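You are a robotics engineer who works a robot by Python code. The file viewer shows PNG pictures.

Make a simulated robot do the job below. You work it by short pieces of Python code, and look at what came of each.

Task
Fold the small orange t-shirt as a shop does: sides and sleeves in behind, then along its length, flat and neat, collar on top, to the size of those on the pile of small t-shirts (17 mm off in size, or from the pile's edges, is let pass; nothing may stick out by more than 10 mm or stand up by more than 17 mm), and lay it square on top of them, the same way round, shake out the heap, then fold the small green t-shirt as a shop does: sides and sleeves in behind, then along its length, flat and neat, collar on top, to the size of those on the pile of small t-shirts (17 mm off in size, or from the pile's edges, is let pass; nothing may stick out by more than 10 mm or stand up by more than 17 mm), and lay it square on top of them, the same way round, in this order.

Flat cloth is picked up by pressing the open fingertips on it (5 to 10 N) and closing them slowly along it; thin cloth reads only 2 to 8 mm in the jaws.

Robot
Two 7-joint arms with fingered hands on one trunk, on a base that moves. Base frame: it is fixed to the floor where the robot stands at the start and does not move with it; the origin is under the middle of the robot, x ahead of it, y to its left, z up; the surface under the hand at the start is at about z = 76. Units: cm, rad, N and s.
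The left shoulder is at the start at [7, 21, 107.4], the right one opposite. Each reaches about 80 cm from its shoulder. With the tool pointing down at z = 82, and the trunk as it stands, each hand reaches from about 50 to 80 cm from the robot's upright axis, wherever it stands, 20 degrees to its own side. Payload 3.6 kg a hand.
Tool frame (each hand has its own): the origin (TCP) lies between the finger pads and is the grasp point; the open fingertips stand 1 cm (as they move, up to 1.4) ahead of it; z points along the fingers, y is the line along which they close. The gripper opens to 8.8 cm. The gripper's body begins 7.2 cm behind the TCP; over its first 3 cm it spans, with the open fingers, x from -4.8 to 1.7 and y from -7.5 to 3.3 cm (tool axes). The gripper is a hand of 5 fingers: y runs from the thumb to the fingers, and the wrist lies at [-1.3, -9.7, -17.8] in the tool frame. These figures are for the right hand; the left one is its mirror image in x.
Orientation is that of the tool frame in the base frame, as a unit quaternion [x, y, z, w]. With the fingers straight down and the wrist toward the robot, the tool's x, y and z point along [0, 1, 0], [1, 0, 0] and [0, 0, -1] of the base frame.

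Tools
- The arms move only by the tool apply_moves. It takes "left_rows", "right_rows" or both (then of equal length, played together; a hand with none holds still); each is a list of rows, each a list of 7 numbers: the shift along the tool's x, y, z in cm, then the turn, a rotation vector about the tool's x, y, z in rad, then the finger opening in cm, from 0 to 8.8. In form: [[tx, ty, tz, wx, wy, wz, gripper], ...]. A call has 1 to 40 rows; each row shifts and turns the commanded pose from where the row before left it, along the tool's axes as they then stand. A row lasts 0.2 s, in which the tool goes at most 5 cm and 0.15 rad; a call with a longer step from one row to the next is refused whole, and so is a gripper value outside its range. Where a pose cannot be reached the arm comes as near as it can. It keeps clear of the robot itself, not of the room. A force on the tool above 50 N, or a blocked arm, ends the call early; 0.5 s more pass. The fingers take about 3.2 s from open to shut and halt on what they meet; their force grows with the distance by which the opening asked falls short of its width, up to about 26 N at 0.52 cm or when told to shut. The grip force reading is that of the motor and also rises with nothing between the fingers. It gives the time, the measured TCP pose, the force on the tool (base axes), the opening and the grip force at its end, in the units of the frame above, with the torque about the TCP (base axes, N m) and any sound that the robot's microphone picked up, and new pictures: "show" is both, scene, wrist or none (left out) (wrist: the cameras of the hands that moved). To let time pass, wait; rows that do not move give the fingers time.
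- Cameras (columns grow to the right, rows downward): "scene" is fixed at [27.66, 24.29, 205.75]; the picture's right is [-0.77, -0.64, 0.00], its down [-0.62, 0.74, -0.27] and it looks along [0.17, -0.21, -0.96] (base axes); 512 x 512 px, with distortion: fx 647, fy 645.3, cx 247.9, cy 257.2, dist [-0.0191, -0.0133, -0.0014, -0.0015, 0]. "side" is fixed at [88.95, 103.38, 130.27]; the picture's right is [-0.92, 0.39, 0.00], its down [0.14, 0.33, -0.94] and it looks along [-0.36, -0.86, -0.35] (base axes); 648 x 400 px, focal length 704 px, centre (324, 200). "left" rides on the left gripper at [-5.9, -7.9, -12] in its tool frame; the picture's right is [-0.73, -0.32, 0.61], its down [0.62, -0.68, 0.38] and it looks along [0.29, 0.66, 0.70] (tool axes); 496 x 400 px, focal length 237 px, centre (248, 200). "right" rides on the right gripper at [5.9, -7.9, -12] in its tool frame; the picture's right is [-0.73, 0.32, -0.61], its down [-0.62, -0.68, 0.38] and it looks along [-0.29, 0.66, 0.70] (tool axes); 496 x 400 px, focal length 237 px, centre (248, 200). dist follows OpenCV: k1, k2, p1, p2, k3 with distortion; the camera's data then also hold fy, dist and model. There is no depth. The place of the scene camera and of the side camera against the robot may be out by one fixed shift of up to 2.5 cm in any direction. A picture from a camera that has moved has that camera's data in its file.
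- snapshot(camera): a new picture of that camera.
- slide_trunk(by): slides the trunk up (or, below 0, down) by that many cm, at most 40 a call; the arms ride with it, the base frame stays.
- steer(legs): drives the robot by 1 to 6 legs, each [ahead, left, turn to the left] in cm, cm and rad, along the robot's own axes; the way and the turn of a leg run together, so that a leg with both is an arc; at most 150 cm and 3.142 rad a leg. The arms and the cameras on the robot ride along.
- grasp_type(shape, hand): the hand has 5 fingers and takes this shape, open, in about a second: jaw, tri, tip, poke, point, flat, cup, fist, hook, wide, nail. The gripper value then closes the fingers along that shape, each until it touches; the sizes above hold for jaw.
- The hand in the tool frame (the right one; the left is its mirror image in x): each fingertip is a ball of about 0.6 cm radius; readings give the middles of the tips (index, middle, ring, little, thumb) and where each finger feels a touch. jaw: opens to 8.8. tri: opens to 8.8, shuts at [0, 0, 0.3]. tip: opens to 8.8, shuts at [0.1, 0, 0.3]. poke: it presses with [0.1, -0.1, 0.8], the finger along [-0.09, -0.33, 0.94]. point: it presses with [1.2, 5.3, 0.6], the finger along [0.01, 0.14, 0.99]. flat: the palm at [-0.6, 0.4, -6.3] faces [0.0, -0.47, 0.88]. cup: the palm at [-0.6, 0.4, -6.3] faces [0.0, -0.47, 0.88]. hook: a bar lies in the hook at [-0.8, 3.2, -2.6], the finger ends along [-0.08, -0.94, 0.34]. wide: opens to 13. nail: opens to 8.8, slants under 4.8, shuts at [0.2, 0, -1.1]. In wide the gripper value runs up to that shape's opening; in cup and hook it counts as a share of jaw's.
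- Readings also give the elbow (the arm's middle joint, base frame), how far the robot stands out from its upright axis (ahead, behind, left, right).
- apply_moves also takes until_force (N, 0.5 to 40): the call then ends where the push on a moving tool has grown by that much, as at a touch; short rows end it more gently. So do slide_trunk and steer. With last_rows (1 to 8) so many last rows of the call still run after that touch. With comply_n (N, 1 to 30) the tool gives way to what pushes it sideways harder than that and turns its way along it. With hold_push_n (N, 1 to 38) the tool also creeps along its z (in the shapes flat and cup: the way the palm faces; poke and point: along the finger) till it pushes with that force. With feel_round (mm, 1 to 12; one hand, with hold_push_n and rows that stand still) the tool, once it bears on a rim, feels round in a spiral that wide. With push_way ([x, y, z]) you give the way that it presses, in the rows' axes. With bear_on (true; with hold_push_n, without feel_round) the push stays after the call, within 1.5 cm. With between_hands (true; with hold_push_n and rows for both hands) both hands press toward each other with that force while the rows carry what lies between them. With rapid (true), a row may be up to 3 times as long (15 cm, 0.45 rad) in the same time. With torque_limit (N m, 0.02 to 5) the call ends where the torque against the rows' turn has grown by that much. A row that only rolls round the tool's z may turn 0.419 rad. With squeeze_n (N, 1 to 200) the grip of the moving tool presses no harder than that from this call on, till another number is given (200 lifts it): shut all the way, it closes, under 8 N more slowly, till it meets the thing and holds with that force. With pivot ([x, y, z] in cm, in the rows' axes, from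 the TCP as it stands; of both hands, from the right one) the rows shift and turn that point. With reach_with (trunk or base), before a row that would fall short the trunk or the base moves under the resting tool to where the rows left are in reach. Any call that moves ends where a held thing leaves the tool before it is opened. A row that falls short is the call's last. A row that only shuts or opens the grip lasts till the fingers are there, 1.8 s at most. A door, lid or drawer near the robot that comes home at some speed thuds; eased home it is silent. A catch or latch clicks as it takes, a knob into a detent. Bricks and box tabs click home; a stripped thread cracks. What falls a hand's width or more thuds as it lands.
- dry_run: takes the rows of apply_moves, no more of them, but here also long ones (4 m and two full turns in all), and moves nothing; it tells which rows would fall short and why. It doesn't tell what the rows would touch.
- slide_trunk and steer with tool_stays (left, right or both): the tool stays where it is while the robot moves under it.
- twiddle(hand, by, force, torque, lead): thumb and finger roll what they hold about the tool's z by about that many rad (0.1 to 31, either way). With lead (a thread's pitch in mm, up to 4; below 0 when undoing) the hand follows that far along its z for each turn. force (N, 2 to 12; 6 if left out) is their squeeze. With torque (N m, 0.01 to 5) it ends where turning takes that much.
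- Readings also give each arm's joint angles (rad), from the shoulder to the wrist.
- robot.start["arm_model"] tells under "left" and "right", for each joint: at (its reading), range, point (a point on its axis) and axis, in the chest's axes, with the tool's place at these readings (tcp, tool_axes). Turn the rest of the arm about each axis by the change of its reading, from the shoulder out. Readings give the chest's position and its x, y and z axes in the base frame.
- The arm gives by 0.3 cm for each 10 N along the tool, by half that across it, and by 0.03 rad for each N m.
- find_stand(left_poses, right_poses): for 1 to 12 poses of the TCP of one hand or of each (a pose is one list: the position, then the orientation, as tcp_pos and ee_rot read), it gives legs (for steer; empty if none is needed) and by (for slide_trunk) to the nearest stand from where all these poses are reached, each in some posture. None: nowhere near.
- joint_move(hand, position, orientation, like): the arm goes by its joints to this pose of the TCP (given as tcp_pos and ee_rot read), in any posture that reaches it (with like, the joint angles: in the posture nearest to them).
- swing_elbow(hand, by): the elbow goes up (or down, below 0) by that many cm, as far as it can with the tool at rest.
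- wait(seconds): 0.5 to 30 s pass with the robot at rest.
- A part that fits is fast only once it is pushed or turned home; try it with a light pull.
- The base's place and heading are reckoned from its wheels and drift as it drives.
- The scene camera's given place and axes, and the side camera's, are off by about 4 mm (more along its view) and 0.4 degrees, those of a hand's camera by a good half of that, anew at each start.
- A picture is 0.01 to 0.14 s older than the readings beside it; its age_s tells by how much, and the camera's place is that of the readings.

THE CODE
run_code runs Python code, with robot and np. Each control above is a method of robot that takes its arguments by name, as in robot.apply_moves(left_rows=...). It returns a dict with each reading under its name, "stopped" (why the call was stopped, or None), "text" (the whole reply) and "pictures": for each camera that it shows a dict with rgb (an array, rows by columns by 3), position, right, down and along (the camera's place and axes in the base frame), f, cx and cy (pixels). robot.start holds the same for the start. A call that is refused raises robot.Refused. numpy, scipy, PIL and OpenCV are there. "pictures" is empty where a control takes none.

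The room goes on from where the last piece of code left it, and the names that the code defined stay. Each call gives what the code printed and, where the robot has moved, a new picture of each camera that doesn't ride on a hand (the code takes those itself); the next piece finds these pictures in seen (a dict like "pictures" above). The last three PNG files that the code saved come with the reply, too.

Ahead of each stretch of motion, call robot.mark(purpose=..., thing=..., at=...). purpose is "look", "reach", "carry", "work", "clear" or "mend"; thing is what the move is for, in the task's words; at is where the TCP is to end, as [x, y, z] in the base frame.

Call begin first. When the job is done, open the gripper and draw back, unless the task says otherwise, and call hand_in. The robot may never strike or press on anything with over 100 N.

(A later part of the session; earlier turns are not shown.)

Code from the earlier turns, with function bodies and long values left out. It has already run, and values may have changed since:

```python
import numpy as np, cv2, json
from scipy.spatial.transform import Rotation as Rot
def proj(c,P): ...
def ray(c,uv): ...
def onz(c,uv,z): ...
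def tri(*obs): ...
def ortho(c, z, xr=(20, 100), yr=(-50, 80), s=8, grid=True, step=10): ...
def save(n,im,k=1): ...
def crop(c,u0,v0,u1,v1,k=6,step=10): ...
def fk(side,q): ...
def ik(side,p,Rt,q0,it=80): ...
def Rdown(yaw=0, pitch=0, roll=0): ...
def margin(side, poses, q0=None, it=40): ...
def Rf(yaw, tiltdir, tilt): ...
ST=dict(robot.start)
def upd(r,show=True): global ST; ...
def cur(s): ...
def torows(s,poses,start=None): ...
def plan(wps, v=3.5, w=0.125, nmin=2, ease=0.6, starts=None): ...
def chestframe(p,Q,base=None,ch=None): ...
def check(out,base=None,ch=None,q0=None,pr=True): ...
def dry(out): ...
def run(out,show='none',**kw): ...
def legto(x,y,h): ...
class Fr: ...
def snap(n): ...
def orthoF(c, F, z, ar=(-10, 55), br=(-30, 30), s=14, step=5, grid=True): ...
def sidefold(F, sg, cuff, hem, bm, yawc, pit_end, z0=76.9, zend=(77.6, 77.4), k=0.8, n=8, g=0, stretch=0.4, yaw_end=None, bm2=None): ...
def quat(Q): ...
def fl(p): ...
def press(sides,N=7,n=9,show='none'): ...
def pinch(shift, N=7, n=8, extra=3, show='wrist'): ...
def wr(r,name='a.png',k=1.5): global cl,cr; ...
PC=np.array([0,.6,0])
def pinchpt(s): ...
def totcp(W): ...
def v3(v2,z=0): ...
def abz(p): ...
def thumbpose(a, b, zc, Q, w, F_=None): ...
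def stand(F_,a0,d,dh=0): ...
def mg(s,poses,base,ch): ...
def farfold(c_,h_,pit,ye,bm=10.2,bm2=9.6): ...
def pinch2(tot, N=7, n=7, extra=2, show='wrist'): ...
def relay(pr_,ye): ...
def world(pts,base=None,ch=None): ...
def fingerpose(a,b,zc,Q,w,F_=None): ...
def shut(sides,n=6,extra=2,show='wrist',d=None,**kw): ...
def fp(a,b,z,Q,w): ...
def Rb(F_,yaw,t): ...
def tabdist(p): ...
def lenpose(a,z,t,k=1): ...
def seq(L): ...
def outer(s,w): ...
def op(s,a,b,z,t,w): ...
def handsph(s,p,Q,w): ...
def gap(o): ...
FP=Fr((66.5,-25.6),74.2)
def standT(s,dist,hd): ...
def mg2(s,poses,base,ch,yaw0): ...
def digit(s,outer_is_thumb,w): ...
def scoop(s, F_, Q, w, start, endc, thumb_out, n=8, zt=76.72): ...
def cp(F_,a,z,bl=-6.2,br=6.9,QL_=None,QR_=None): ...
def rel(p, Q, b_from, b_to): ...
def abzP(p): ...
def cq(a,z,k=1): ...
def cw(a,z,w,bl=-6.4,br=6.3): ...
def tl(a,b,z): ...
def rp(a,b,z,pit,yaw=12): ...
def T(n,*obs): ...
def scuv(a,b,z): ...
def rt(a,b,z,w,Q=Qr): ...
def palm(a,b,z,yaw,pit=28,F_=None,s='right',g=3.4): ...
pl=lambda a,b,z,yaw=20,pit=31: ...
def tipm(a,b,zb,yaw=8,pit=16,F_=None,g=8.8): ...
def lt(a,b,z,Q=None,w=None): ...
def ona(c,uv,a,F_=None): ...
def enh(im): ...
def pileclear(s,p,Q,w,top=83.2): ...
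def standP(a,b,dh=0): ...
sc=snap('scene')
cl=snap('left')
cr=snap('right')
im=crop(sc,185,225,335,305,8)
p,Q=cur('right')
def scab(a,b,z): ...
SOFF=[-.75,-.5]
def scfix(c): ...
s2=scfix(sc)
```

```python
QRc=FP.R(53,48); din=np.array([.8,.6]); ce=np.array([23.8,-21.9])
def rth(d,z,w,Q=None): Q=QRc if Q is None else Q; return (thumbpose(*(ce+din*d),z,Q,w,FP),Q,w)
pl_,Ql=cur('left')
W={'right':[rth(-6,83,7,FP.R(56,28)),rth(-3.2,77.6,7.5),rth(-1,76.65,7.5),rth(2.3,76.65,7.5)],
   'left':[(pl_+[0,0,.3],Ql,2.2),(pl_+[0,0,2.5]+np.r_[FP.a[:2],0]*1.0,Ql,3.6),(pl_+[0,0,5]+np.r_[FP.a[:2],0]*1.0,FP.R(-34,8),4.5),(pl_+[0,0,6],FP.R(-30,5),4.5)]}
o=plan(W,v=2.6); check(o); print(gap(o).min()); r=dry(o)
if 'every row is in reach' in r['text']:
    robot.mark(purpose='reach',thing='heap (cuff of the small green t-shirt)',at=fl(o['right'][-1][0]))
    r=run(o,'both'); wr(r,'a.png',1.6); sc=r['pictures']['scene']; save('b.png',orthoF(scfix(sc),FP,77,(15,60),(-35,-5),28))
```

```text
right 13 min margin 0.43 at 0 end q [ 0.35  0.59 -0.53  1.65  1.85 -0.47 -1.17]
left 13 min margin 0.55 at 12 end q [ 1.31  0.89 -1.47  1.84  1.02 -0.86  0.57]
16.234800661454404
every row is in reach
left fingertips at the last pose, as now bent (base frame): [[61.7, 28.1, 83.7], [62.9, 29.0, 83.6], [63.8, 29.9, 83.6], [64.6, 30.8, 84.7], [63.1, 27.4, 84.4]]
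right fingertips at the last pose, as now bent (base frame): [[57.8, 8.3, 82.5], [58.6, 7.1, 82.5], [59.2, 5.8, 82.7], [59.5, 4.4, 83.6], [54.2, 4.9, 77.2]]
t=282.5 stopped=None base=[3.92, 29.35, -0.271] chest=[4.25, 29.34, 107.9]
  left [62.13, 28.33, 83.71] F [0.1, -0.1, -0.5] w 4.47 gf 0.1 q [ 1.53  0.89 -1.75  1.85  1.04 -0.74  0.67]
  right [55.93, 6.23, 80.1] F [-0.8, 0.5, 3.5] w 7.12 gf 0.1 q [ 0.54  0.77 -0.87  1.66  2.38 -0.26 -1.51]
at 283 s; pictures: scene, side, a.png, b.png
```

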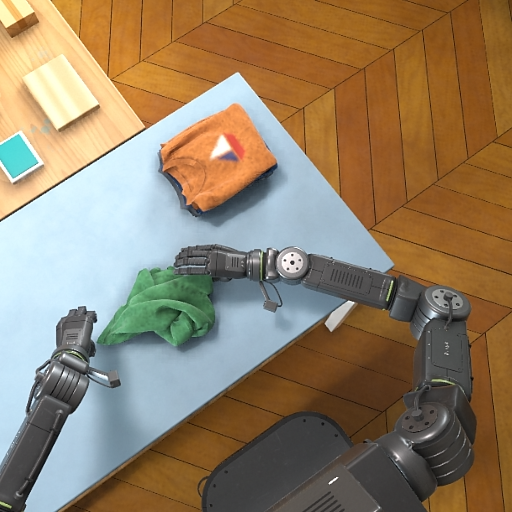

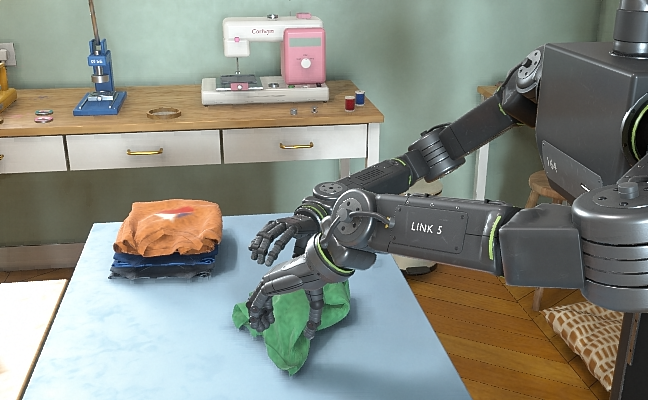

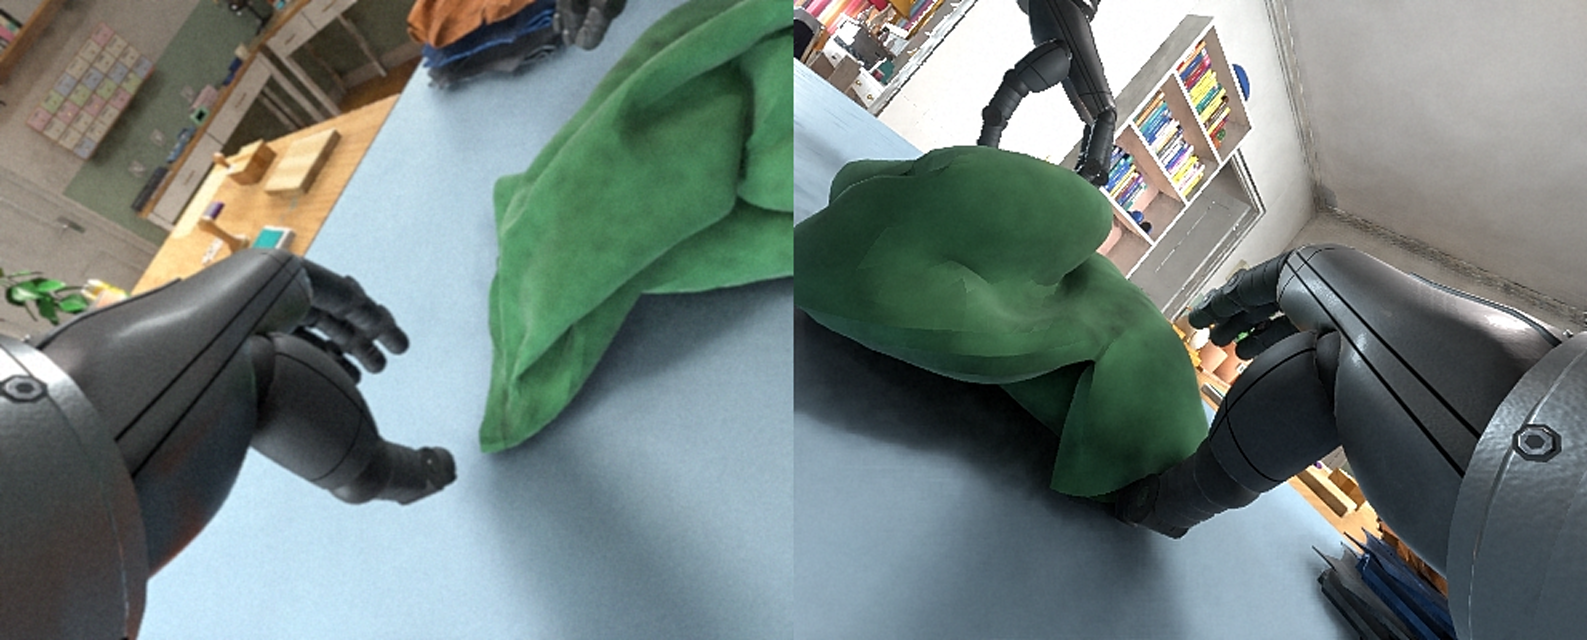

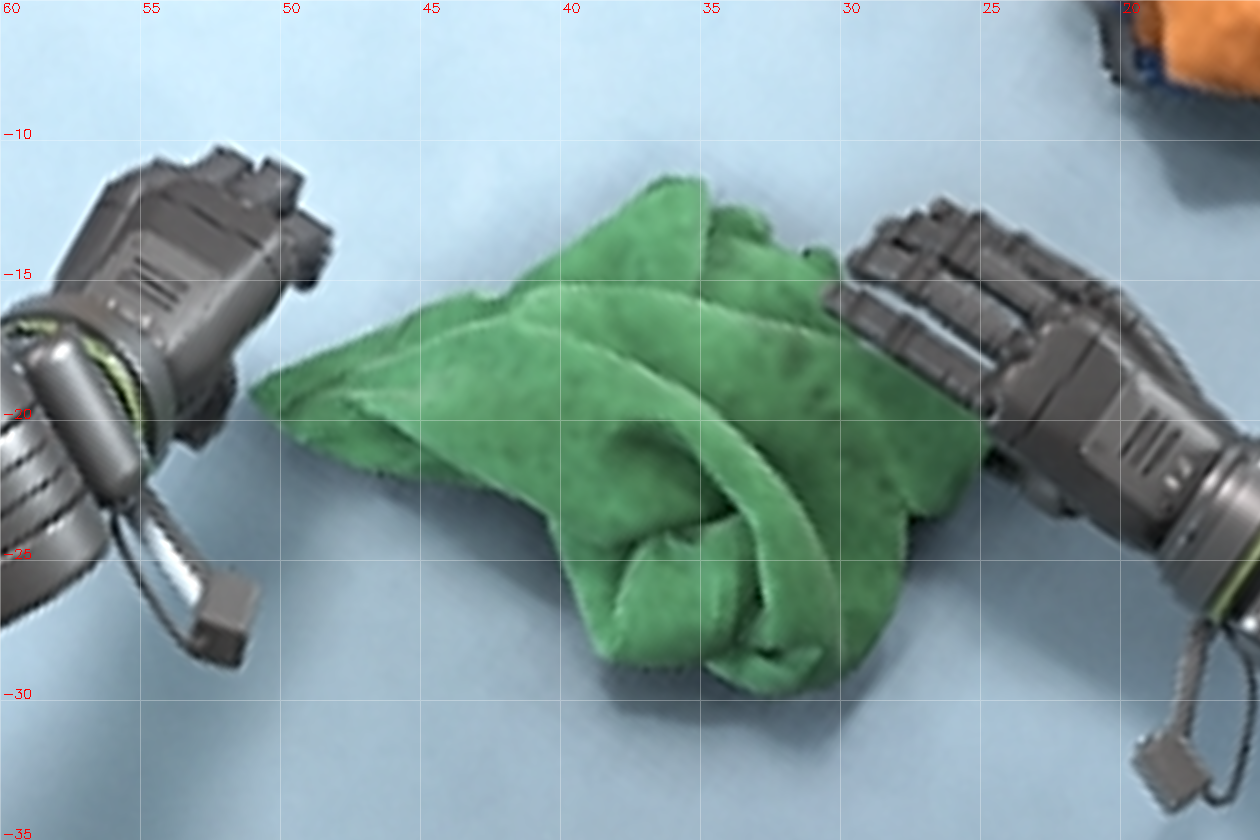

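```python
save('c.png',crop(cr,140,190,290,345,7))
QR2=FP.R(53,52)
W={'right':[rth(2.6,77.8,7.0,FP.R(53,49)),rth(2.2,79.5,6,FP.R(53,51)),rth(1.8,80.8,4.6,QR2)]}
o=plan(W,v=1.3); check(o)
r=run(o,'both'); cr=r['pictures']['right']; sc=r['pictures']['scene']; save('a.png',crop(cr,140,170,310,345,6)); save('b.png',crop(cl,270,90,420,300,5))
```

```text
right 8 min margin 0.66 at 0 end q [ 0.28  0.59 -0.41  1.74  1.86 -0.52 -1.17]
t=285.7 stopped=None base=[3.92, 29.35, -0.271] chest=[4.28, 29.33, 107.91]
  left [62.15, 28.33, 83.7] F [0.5, 0.0, -0.3] w 4.47 gf 0.1 q [ 1.53  0.89 -1.75  1.85  1.04 -0.74  0.67]
  right [54.62, 5.33, 83.19] F [-0.3, 1.0, -0.1] w 4.52 gf 0.0 q [ 0.46  0.81 -0.75  1.75  2.4  -0.28 -1.52]
at 286 s; pictures: scene, side, c.png, a.png, b.png
```

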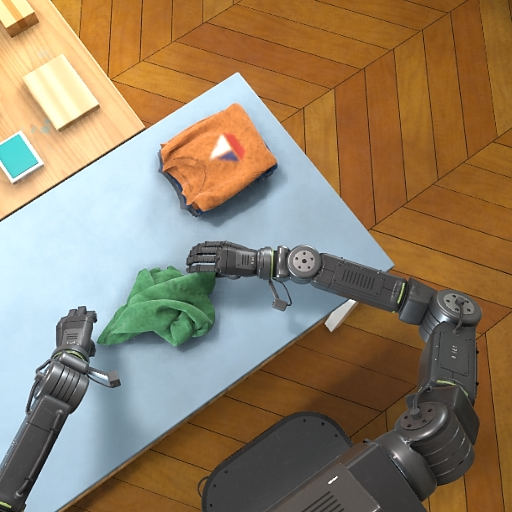

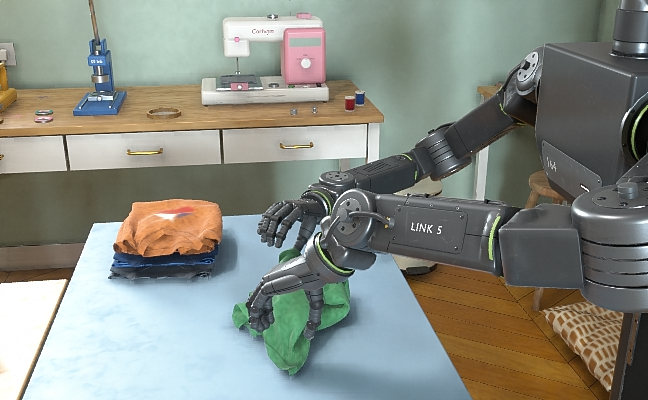

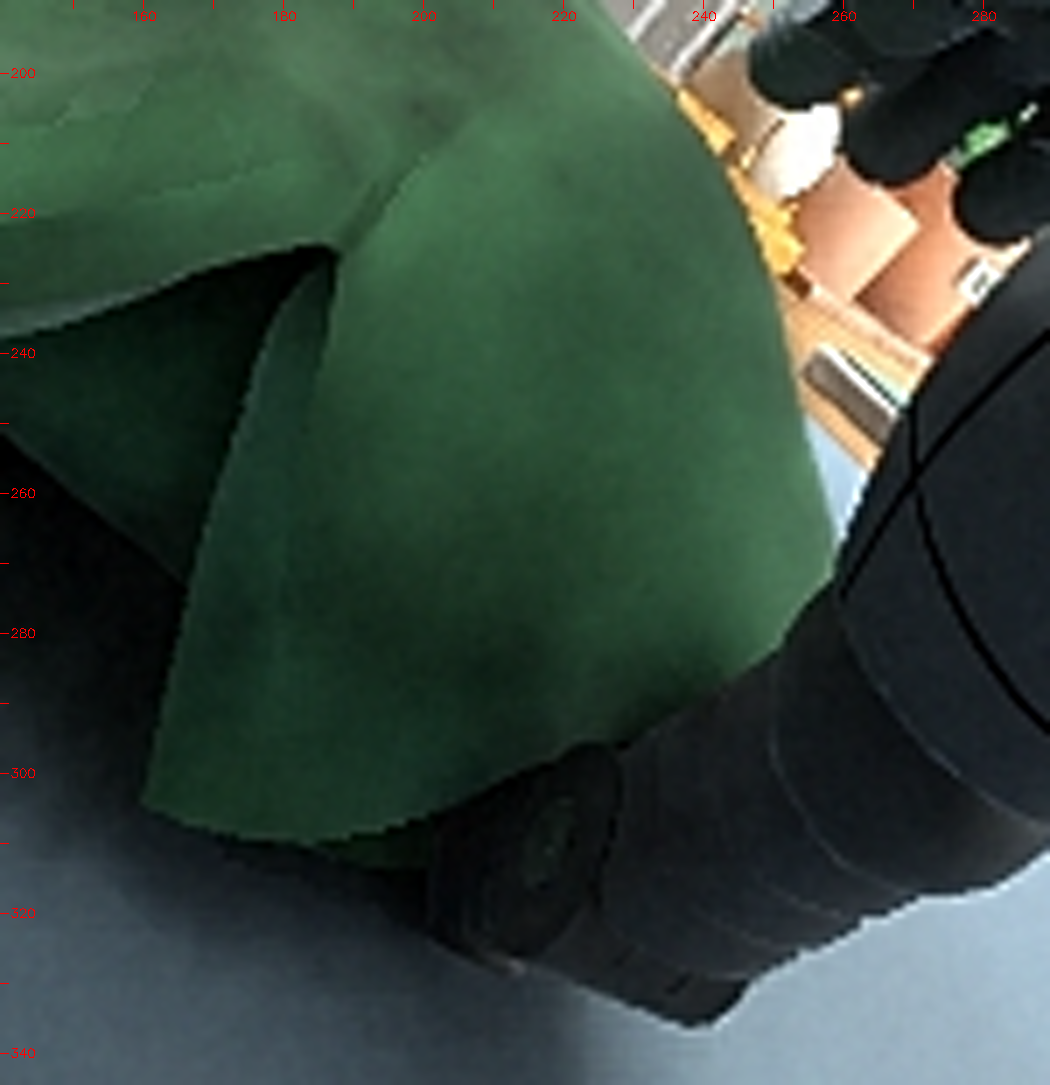

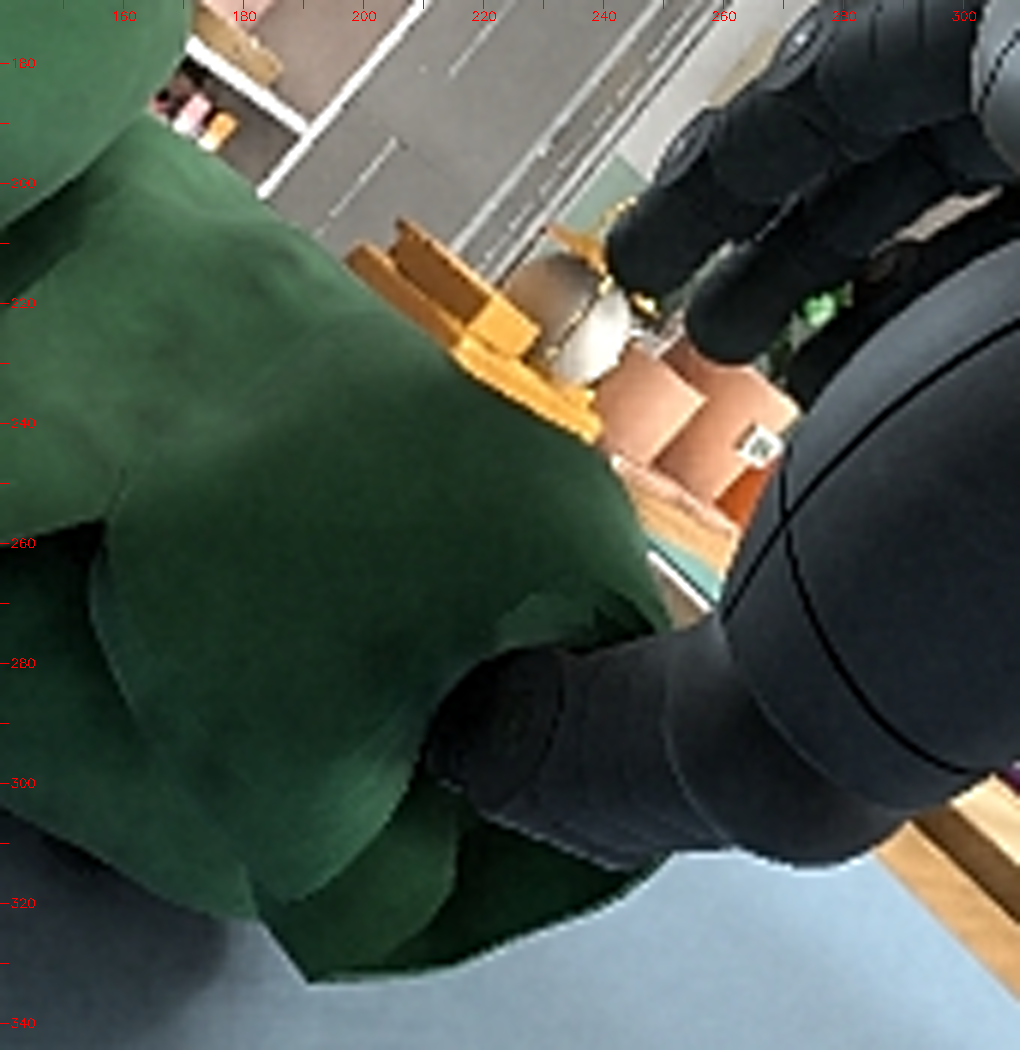

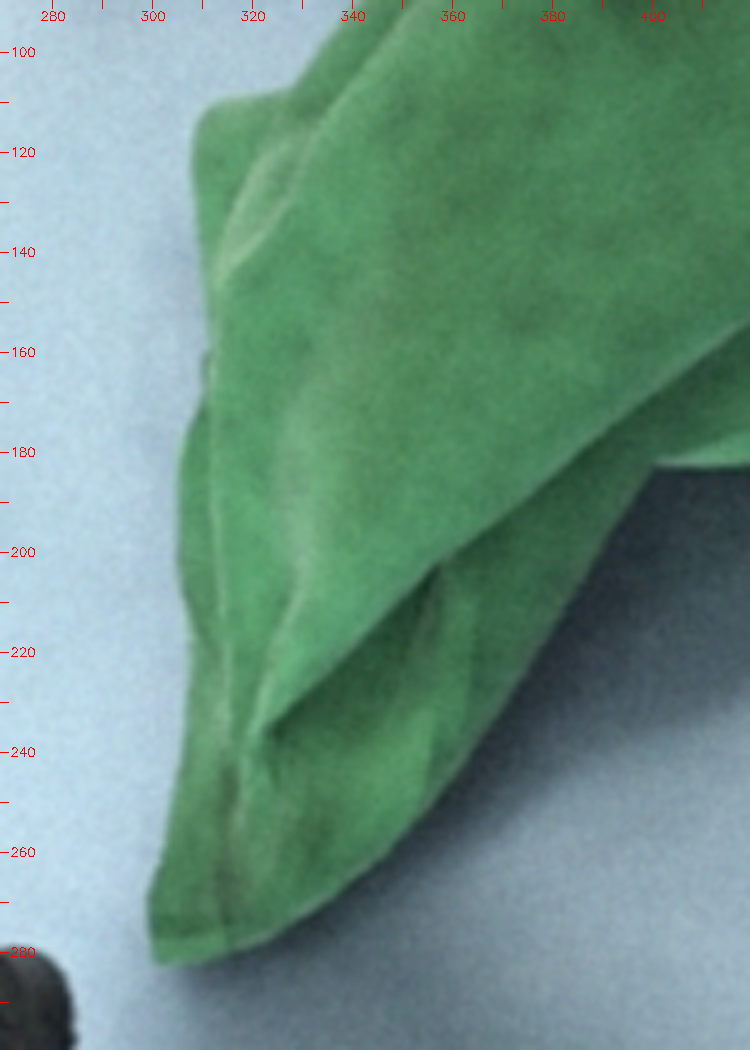

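```python
s2=scfix(sc)
T('tip',(cl,(300.5,281)),(s2,proj(s2,FP.P(51.1,-19.3,77)[None])[0]))
QLc=FP.R(-8,0); pc=FP.P(47.6,-19.4,77.3)
W={'right':[rth(2.0,80.8,3.2,QR2),rth(2.3,80.8,1.6,QR2),rth(2.5,80.8,0,QR2)],
   'left':[(FP.P(48.5,-19.2,82.5),FP.R(-15,2),4.3),(FP.P(47.6,-19.4,79.5),QLc,4.1),(pc,QLc,4.1)]}
o=plan(W,v=1.3); check(o); print(gap(o).min())
for s in o: o[s]+=[o[s][-1]]*2
robot.mark(purpose='reach',thing='heap (hem corner and cuff of the small green t-shirt)',at=fl(pc))
r=run(o,'both'); wr(r,'a.png',1.6); sc=r['pictures']['scene']; print(ST['right_fingertips']); save('b.png',crop(cr,140,170,310,345,6))
```

```text
tip [ 51.26 -19.51  77.95] [0.26 0.26]
right 11 min margin 0.65 at 0 end q [ 0.21  0.49 -0.29  1.71  1.81 -0.63 -1.22]
left 11 min margin 0.36 at 6 end q [ 1.39  0.69 -1.75  1.8   0.73 -1.03  1.25]
16.311602544941813
t=288.8 stopped=None base=[3.92, 29.35, -0.271] chest=[4.27, 29.3, 107.89]
  left [60.78, 25.45, 77.3] F [-0.3, -0.4, 0.2] w 4.16 gf 0.1 q [ 1.4   0.69 -1.75  1.8   0.74 -1.03  1.25]
  right [53.99, 4.88, 81.46] F [-0.4, 1.2, 0.1] w 0.34 gf 26.0 q [ 0.4   0.78 -0.7   1.71  2.46 -0.34 -1.62]
[[0.32, 0.81, 0.24], [-0.72, 0.74, 0.26], [-2.34, 0.26, 0.0], [-3.57, 0.4, -0.98], [0.02, -0.36, 0.13]]
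at 290 s; pictures: scene, side, a.png, b.png
```

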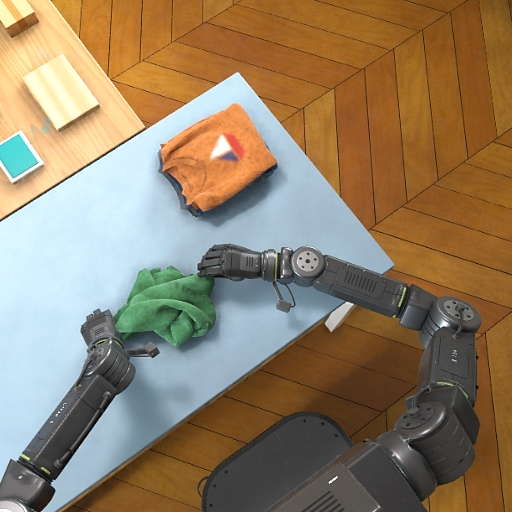

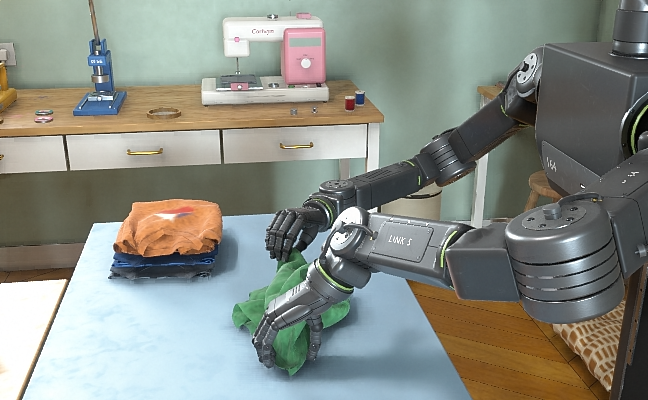

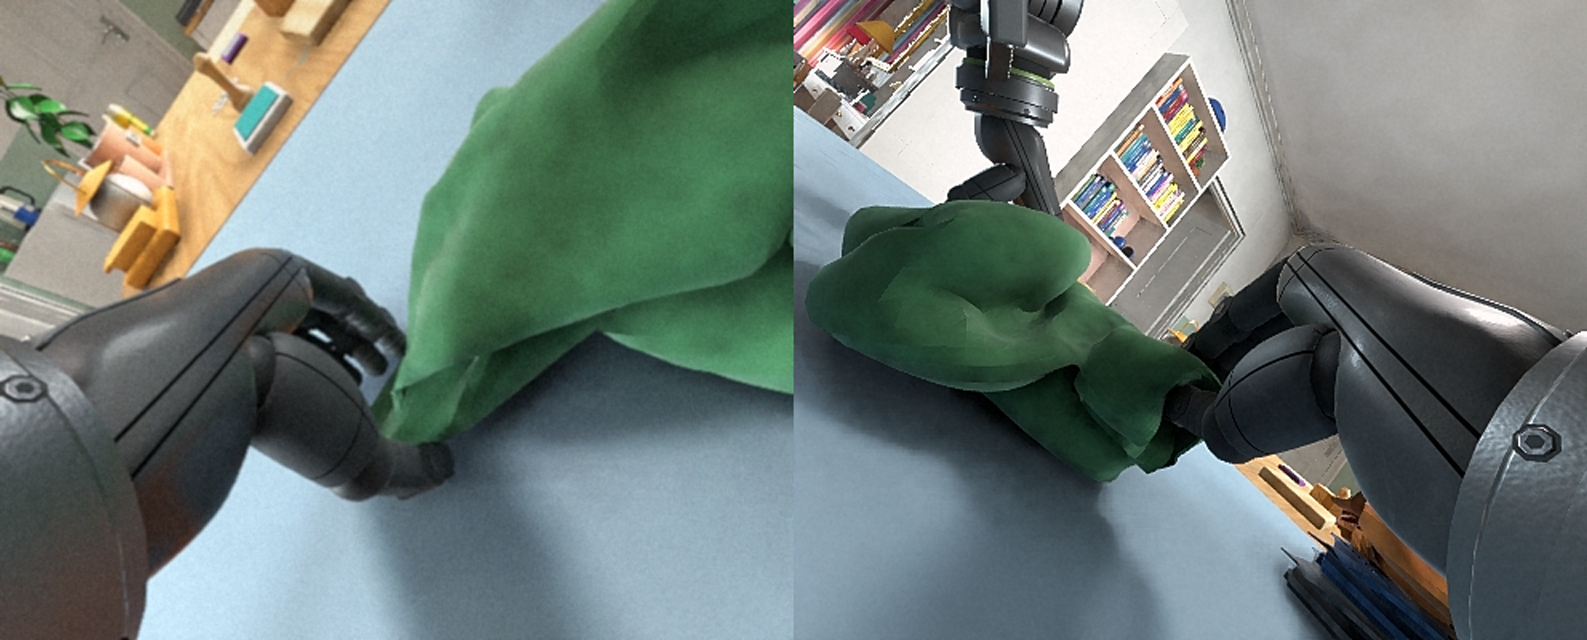

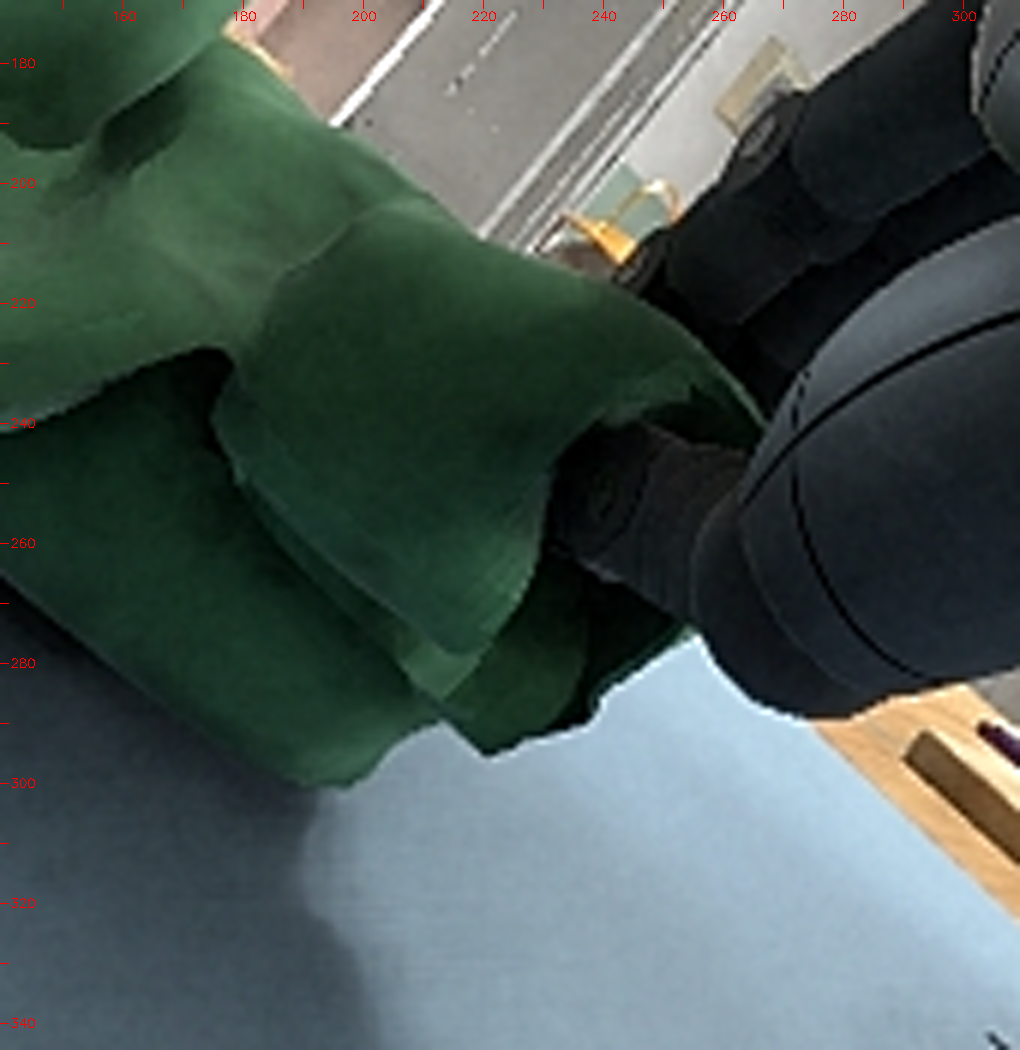

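```python
p,Q=cur('left'); run(plan({'left':[(p-[0,0,.45],Q,4.1)]},v=.5,ease=0))
r=pinch2({'left':0},5,8,2,'wrist'); cl=r['pictures']['left']; print(ST['left_fingertips']); save('a.png',cl['rgb'],2.2)
```

```text
t=291.2 stopped=None base=[3.92, 29.35, -0.271] chest=[4.24, 29.31, 107.9]
  left [60.75, 25.4, 77.05] F [0.4, -0.4, 3.3] w 4.13 gf 0.1 q [ 1.39  0.69 -1.75  1.8   0.73 -1.03  1.25]
  right [53.97, 4.88, 81.49] F [-0.5, 1.6, 0.1] w 0.34 gf 25.6 q [ 0.4   0.78 -0.7   1.71  2.46 -0.34 -1.62]
t=295.5 stopped=None base=[3.92, 29.35, -0.271] chest=[4.18, 29.28, 107.9]
  left [60.73, 25.35, 77.03] F [-0.2, -1.6, 5.6] w 0.65 gf 25.6 q [ 1.39  0.69 -1.75  1.79  0.73 -1.03  1.25]
  right [53.98, 4.82, 81.44] F [-0.3, 1.5, 0.3] w 0.34 gf 25.6 q [ 0.4   0.78 -0.7   1.71  2.46 -0.34 -1.62]
[[-0.01, 1.1, 0.32], [0.98, 1.01, 0.3], [2.31, 0.5, 0.08], [3.48, 0.72, -0.96], [-0.04, 0.01, -0.18]]
at 296 s; pictures: scene, side, a.png
```

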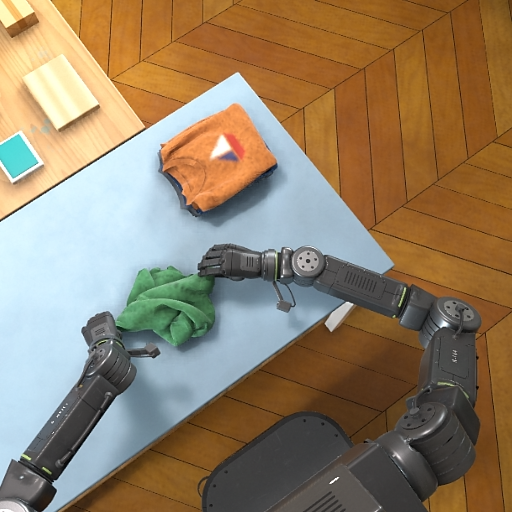

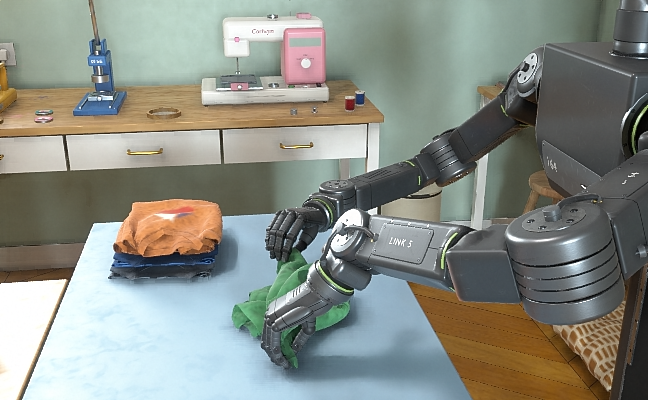

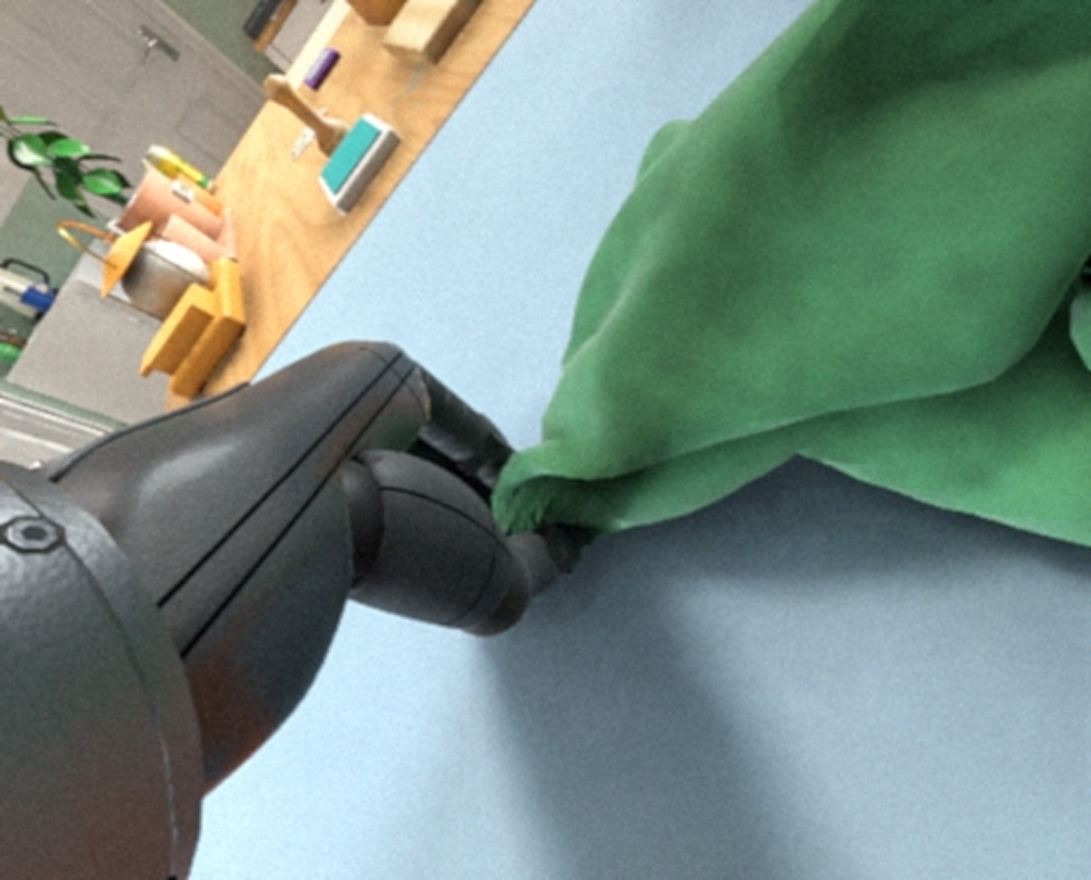

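```python
def hp(a,b,z,yaw=0,pit=0,roll=0,g=0): Q=FP.R(yaw,pit,roll); return (FP.P(a,b,z)-Q@PC,Q,g)
W={'left':[hp(49,-20,83,-8,3,-6),hp(53,-20,93,-6,14,-14),hp(56,-19,104,-5,25,-20)],
   'right':[hp(27,-21,86,45,44),hp(29,-20,95,28,33),hp(30.5,-19,104,10,25)]}
o=plan(W,v=3.5); check(o); print(gap(o).min()); r=dry(o)
if 'every row is in reach' in r['text']:
    robot.mark(purpose='work',thing='heap (lift it to shake it out)',at=fl(o['left'][-1][0]+[0,0,28]))
    r=run(o)
    if not r['stopped']:
        r=upd(robot.slide_trunk(by=27)); cl=snap('left'); cr=snap('right'); save('a.png',np.hstack([cl['rgb'],cr['rgb']]),1.6)
```

```text
left 11 min margin 0.39 at 0 end q [ 1.63  1.22 -1.42  2.09  1.04 -0.77  1.07]
right 11 min margin -20.27 at 10 end q [ 2.95 -0.28 -2.55  2.23  2.84  0.38  0.44]
16.892578162061774
every row is in reach
left fingertips at the last pose, as now bent (base frame): [[64.0, 33.2, 103.7], [64.4, 34.2, 103.3], [64.5, 35.5, 102.9], [65.0, 37.0, 103.5], [63.0, 33.8, 103.6]]
right fingertips at the last pose, as now bent (base frame): [[57.0, 9.4, 103.8], [56.6, 8.2, 103.8], [56.0, 6.8, 103.8], [55.6, 5.5, 104.8], [55.7, 9.1, 103.5]]
t=302.4 stopped=None base=[3.92, 29.35, -0.271] chest=[4.3, 29.4, 107.89]
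  left [63.1, 33.82, 103.45] F [0.3, -1.6, 0.7] w 0.57 gf 25.9 q [ 1.68  1.22 -1.48  2.09  1.05 -0.76  1.08]
  right [56.09, 9.19, 103.71] F [0.7, 1.9, -0.4] w 0.34 gf 26.2 q [ 1.63  0.66 -1.37  2.08  0.7  -1.41  1.26]
t=306.9 stopped=None base=[3.92, 29.35, -0.271] chest=[4.38, 29.4, 134.9]
  left [63.14, 33.84, 130.31] F [-0.4, -1.3, 1.2] w 0.57 gf 26.0 q [ 1.69  1.22 -1.49  2.09  1.04 -0.76  1.09]
  right [56.06, 9.11, 130.61] F [0.9, 1.3, -0.6] w 0.34 gf 26.2 q [ 1.63  0.66 -1.37  2.09  0.7  -1.41  1.26]
at 308 s; pictures: scene, side, a.png
```

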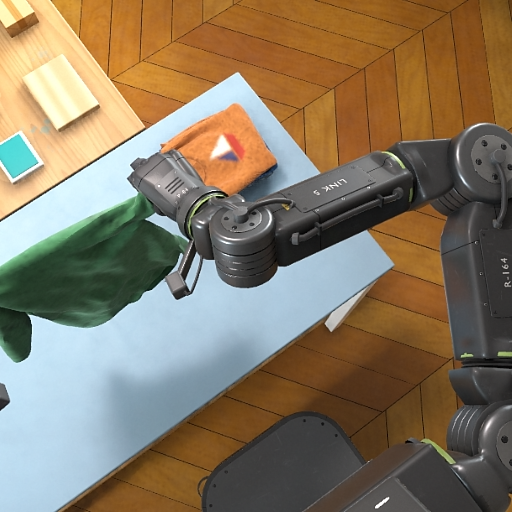

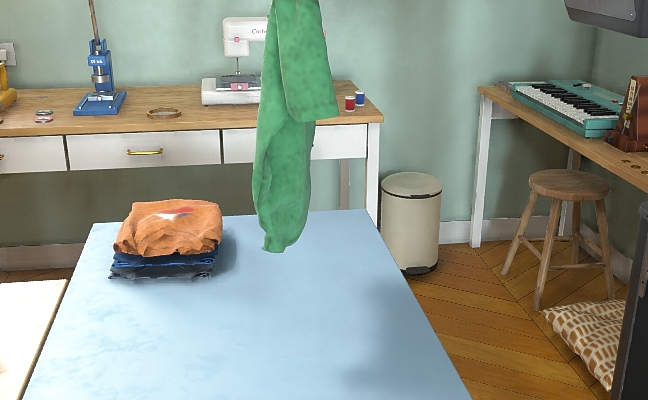

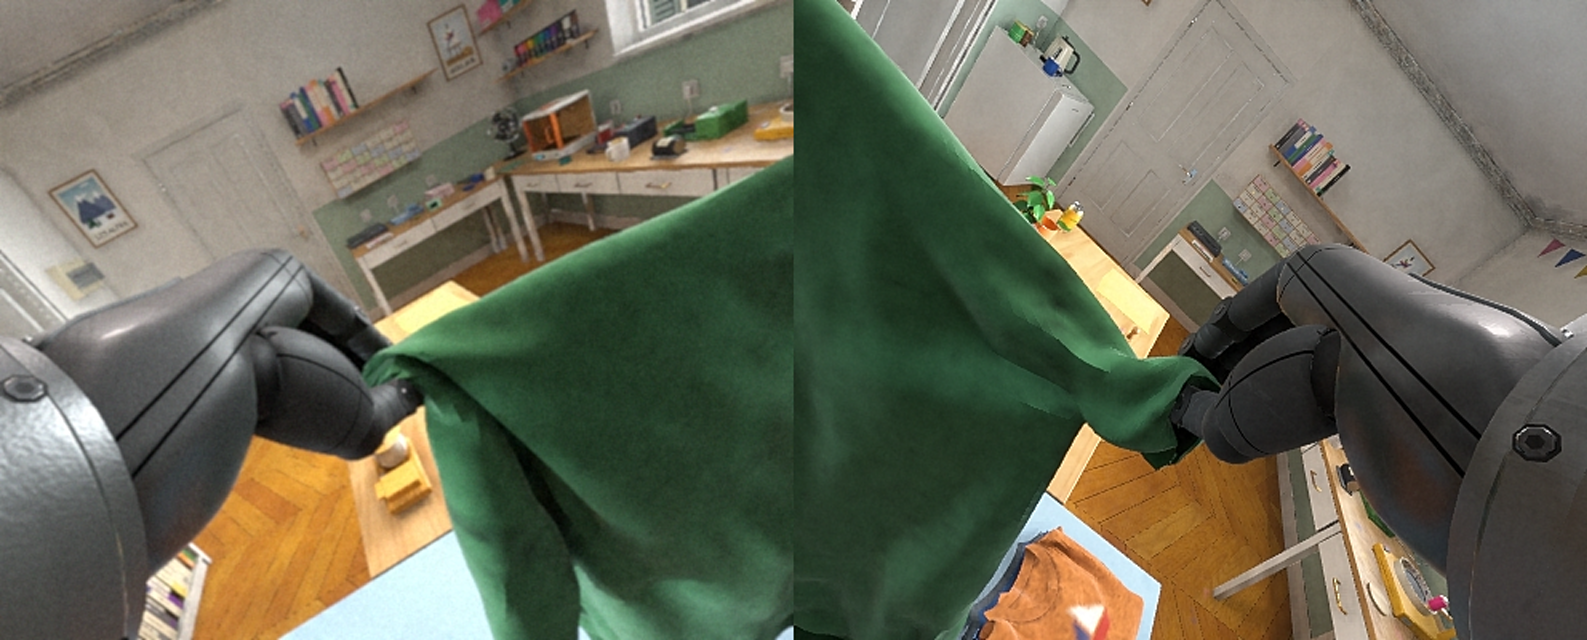

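```python
sd=snap('side'); sc=snap('scene')
def gam(im,g=.6): return (255*(im/255.)**g).astype(np.uint8)
save('a.png',enh(crop(sd,225,0,365,265,4))); save('b.png',gam(crop(sc,0,170,220,380,5))); save('c.png',gam(np.hstack([cl['rgb'],cr['rgb']]),.55),1.9)
```

```text
at 308 s; pictures: a.png, b.png, c.png
```

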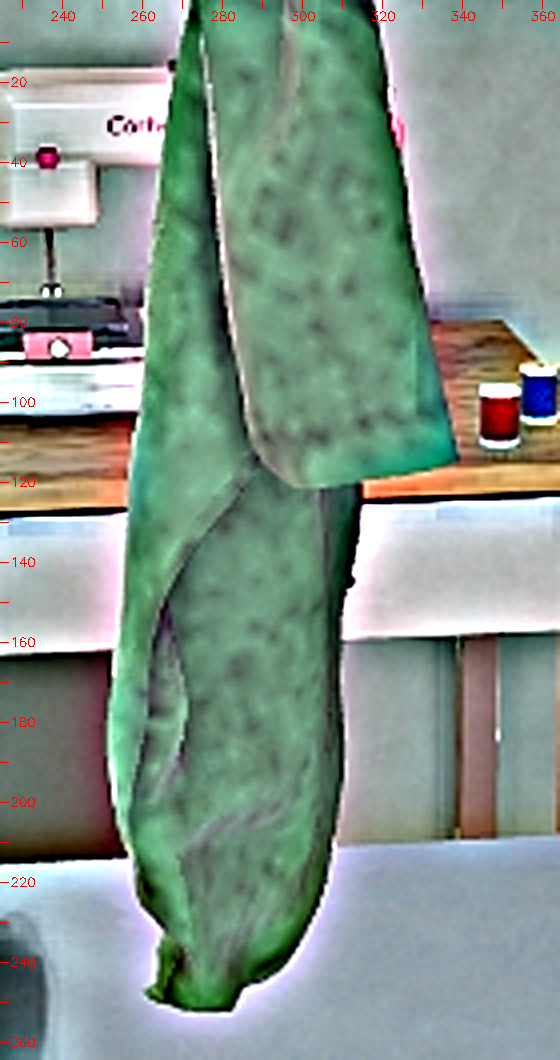

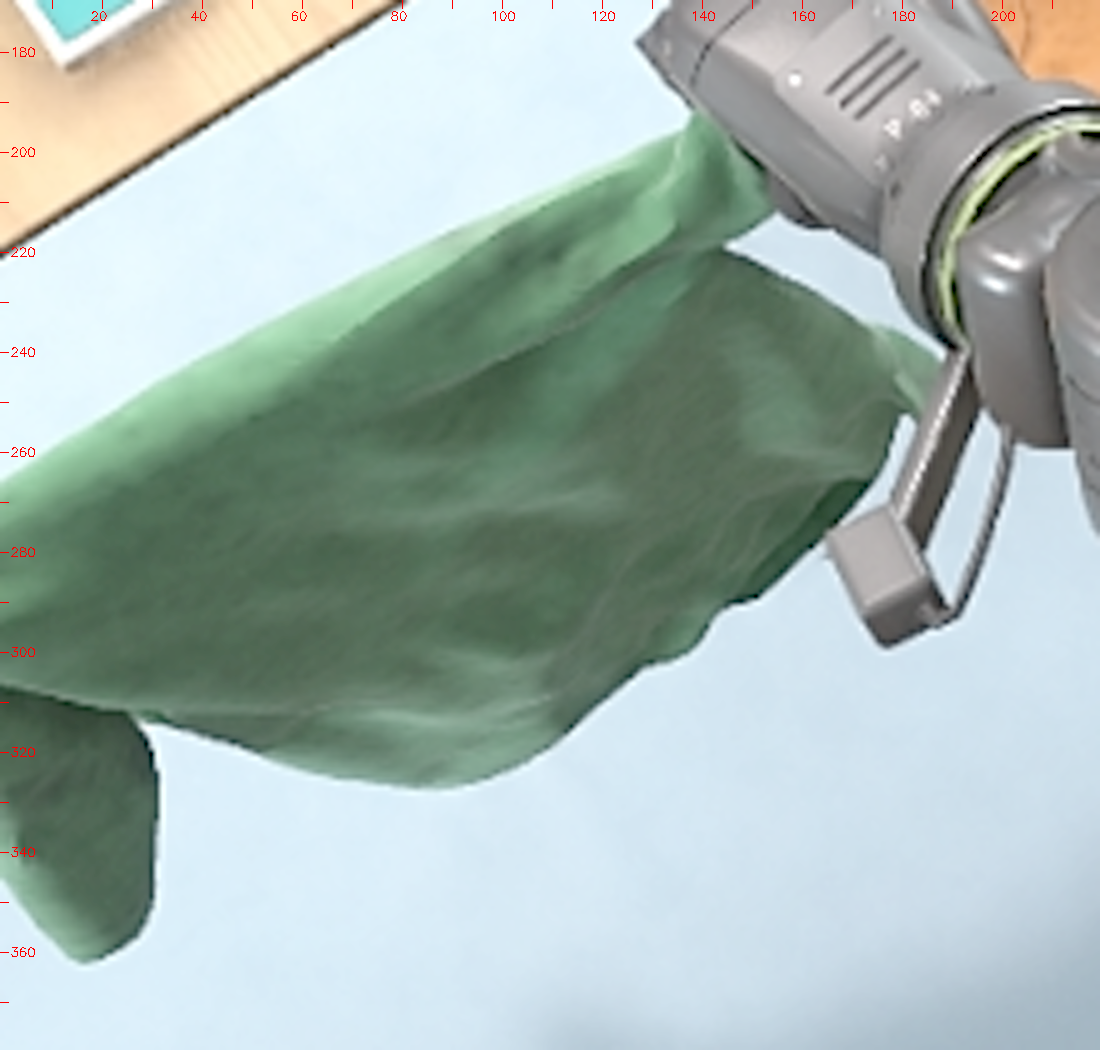

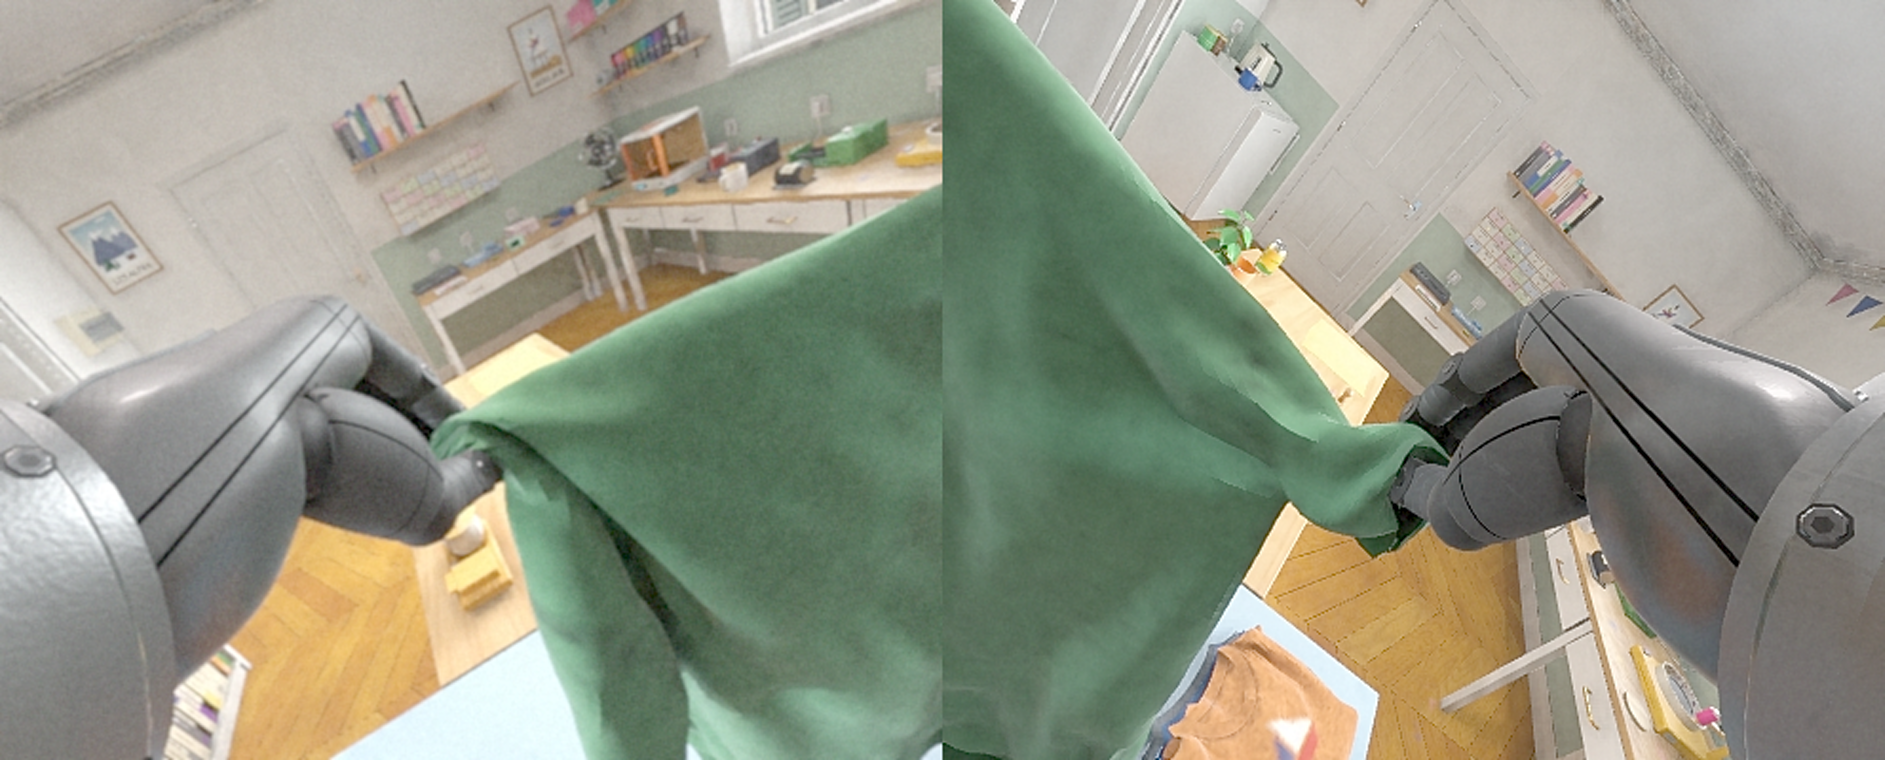

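```python
pL=abzP(pinchpt('left')); print(pL)
def Rr(yaw,roll,pit=0):  # roll first about the level y axis, then pitch
    return Rot.from_euler('z',FP.h+yaw,degrees=True).as_matrix()@Rdown(0)@Rot.from_rotvec([0,np.radians(roll),0]).as_matrix()@Rot.from_rotvec([-np.radians(pit),0,0]).as_matrix()
def hq(a,b,z,Q,g=0): return (FP.P(a,b,z)-Q@PC,Q,g)
W={'right':[hq(33,-19,120,Rr(8,22,18)),hq(39,-19,111,Rr(4,48,10)),hq(45,-19,106.5,Rr(0,68,5)),hq(45,-19,106.3,Rr(0,70,5),2.2),hq(41,-19,106,Rr(0,72,5),5),hq(35,-20,108,Rr(0,72,5),7)]}
o=plan(W,v=3.2); check(o); r=dry(o)
```

```text
[ 56.23 -18.87 130.56]
right 25 min margin 0.25 at 0 end q [ 0.62  0.69 -1.05  1.75  0.51 -0.2   1.72]
every row is in reach
right fingertips at the last pose, as now bent (base frame): [[57.2, 13.8, 108.4], [56.9, 13.4, 107.3], [56.3, 13.0, 105.9], [56.0, 11.6, 105.0], [55.9, 13.9, 108.0]]
at 308 s; pictures: scene, side
```

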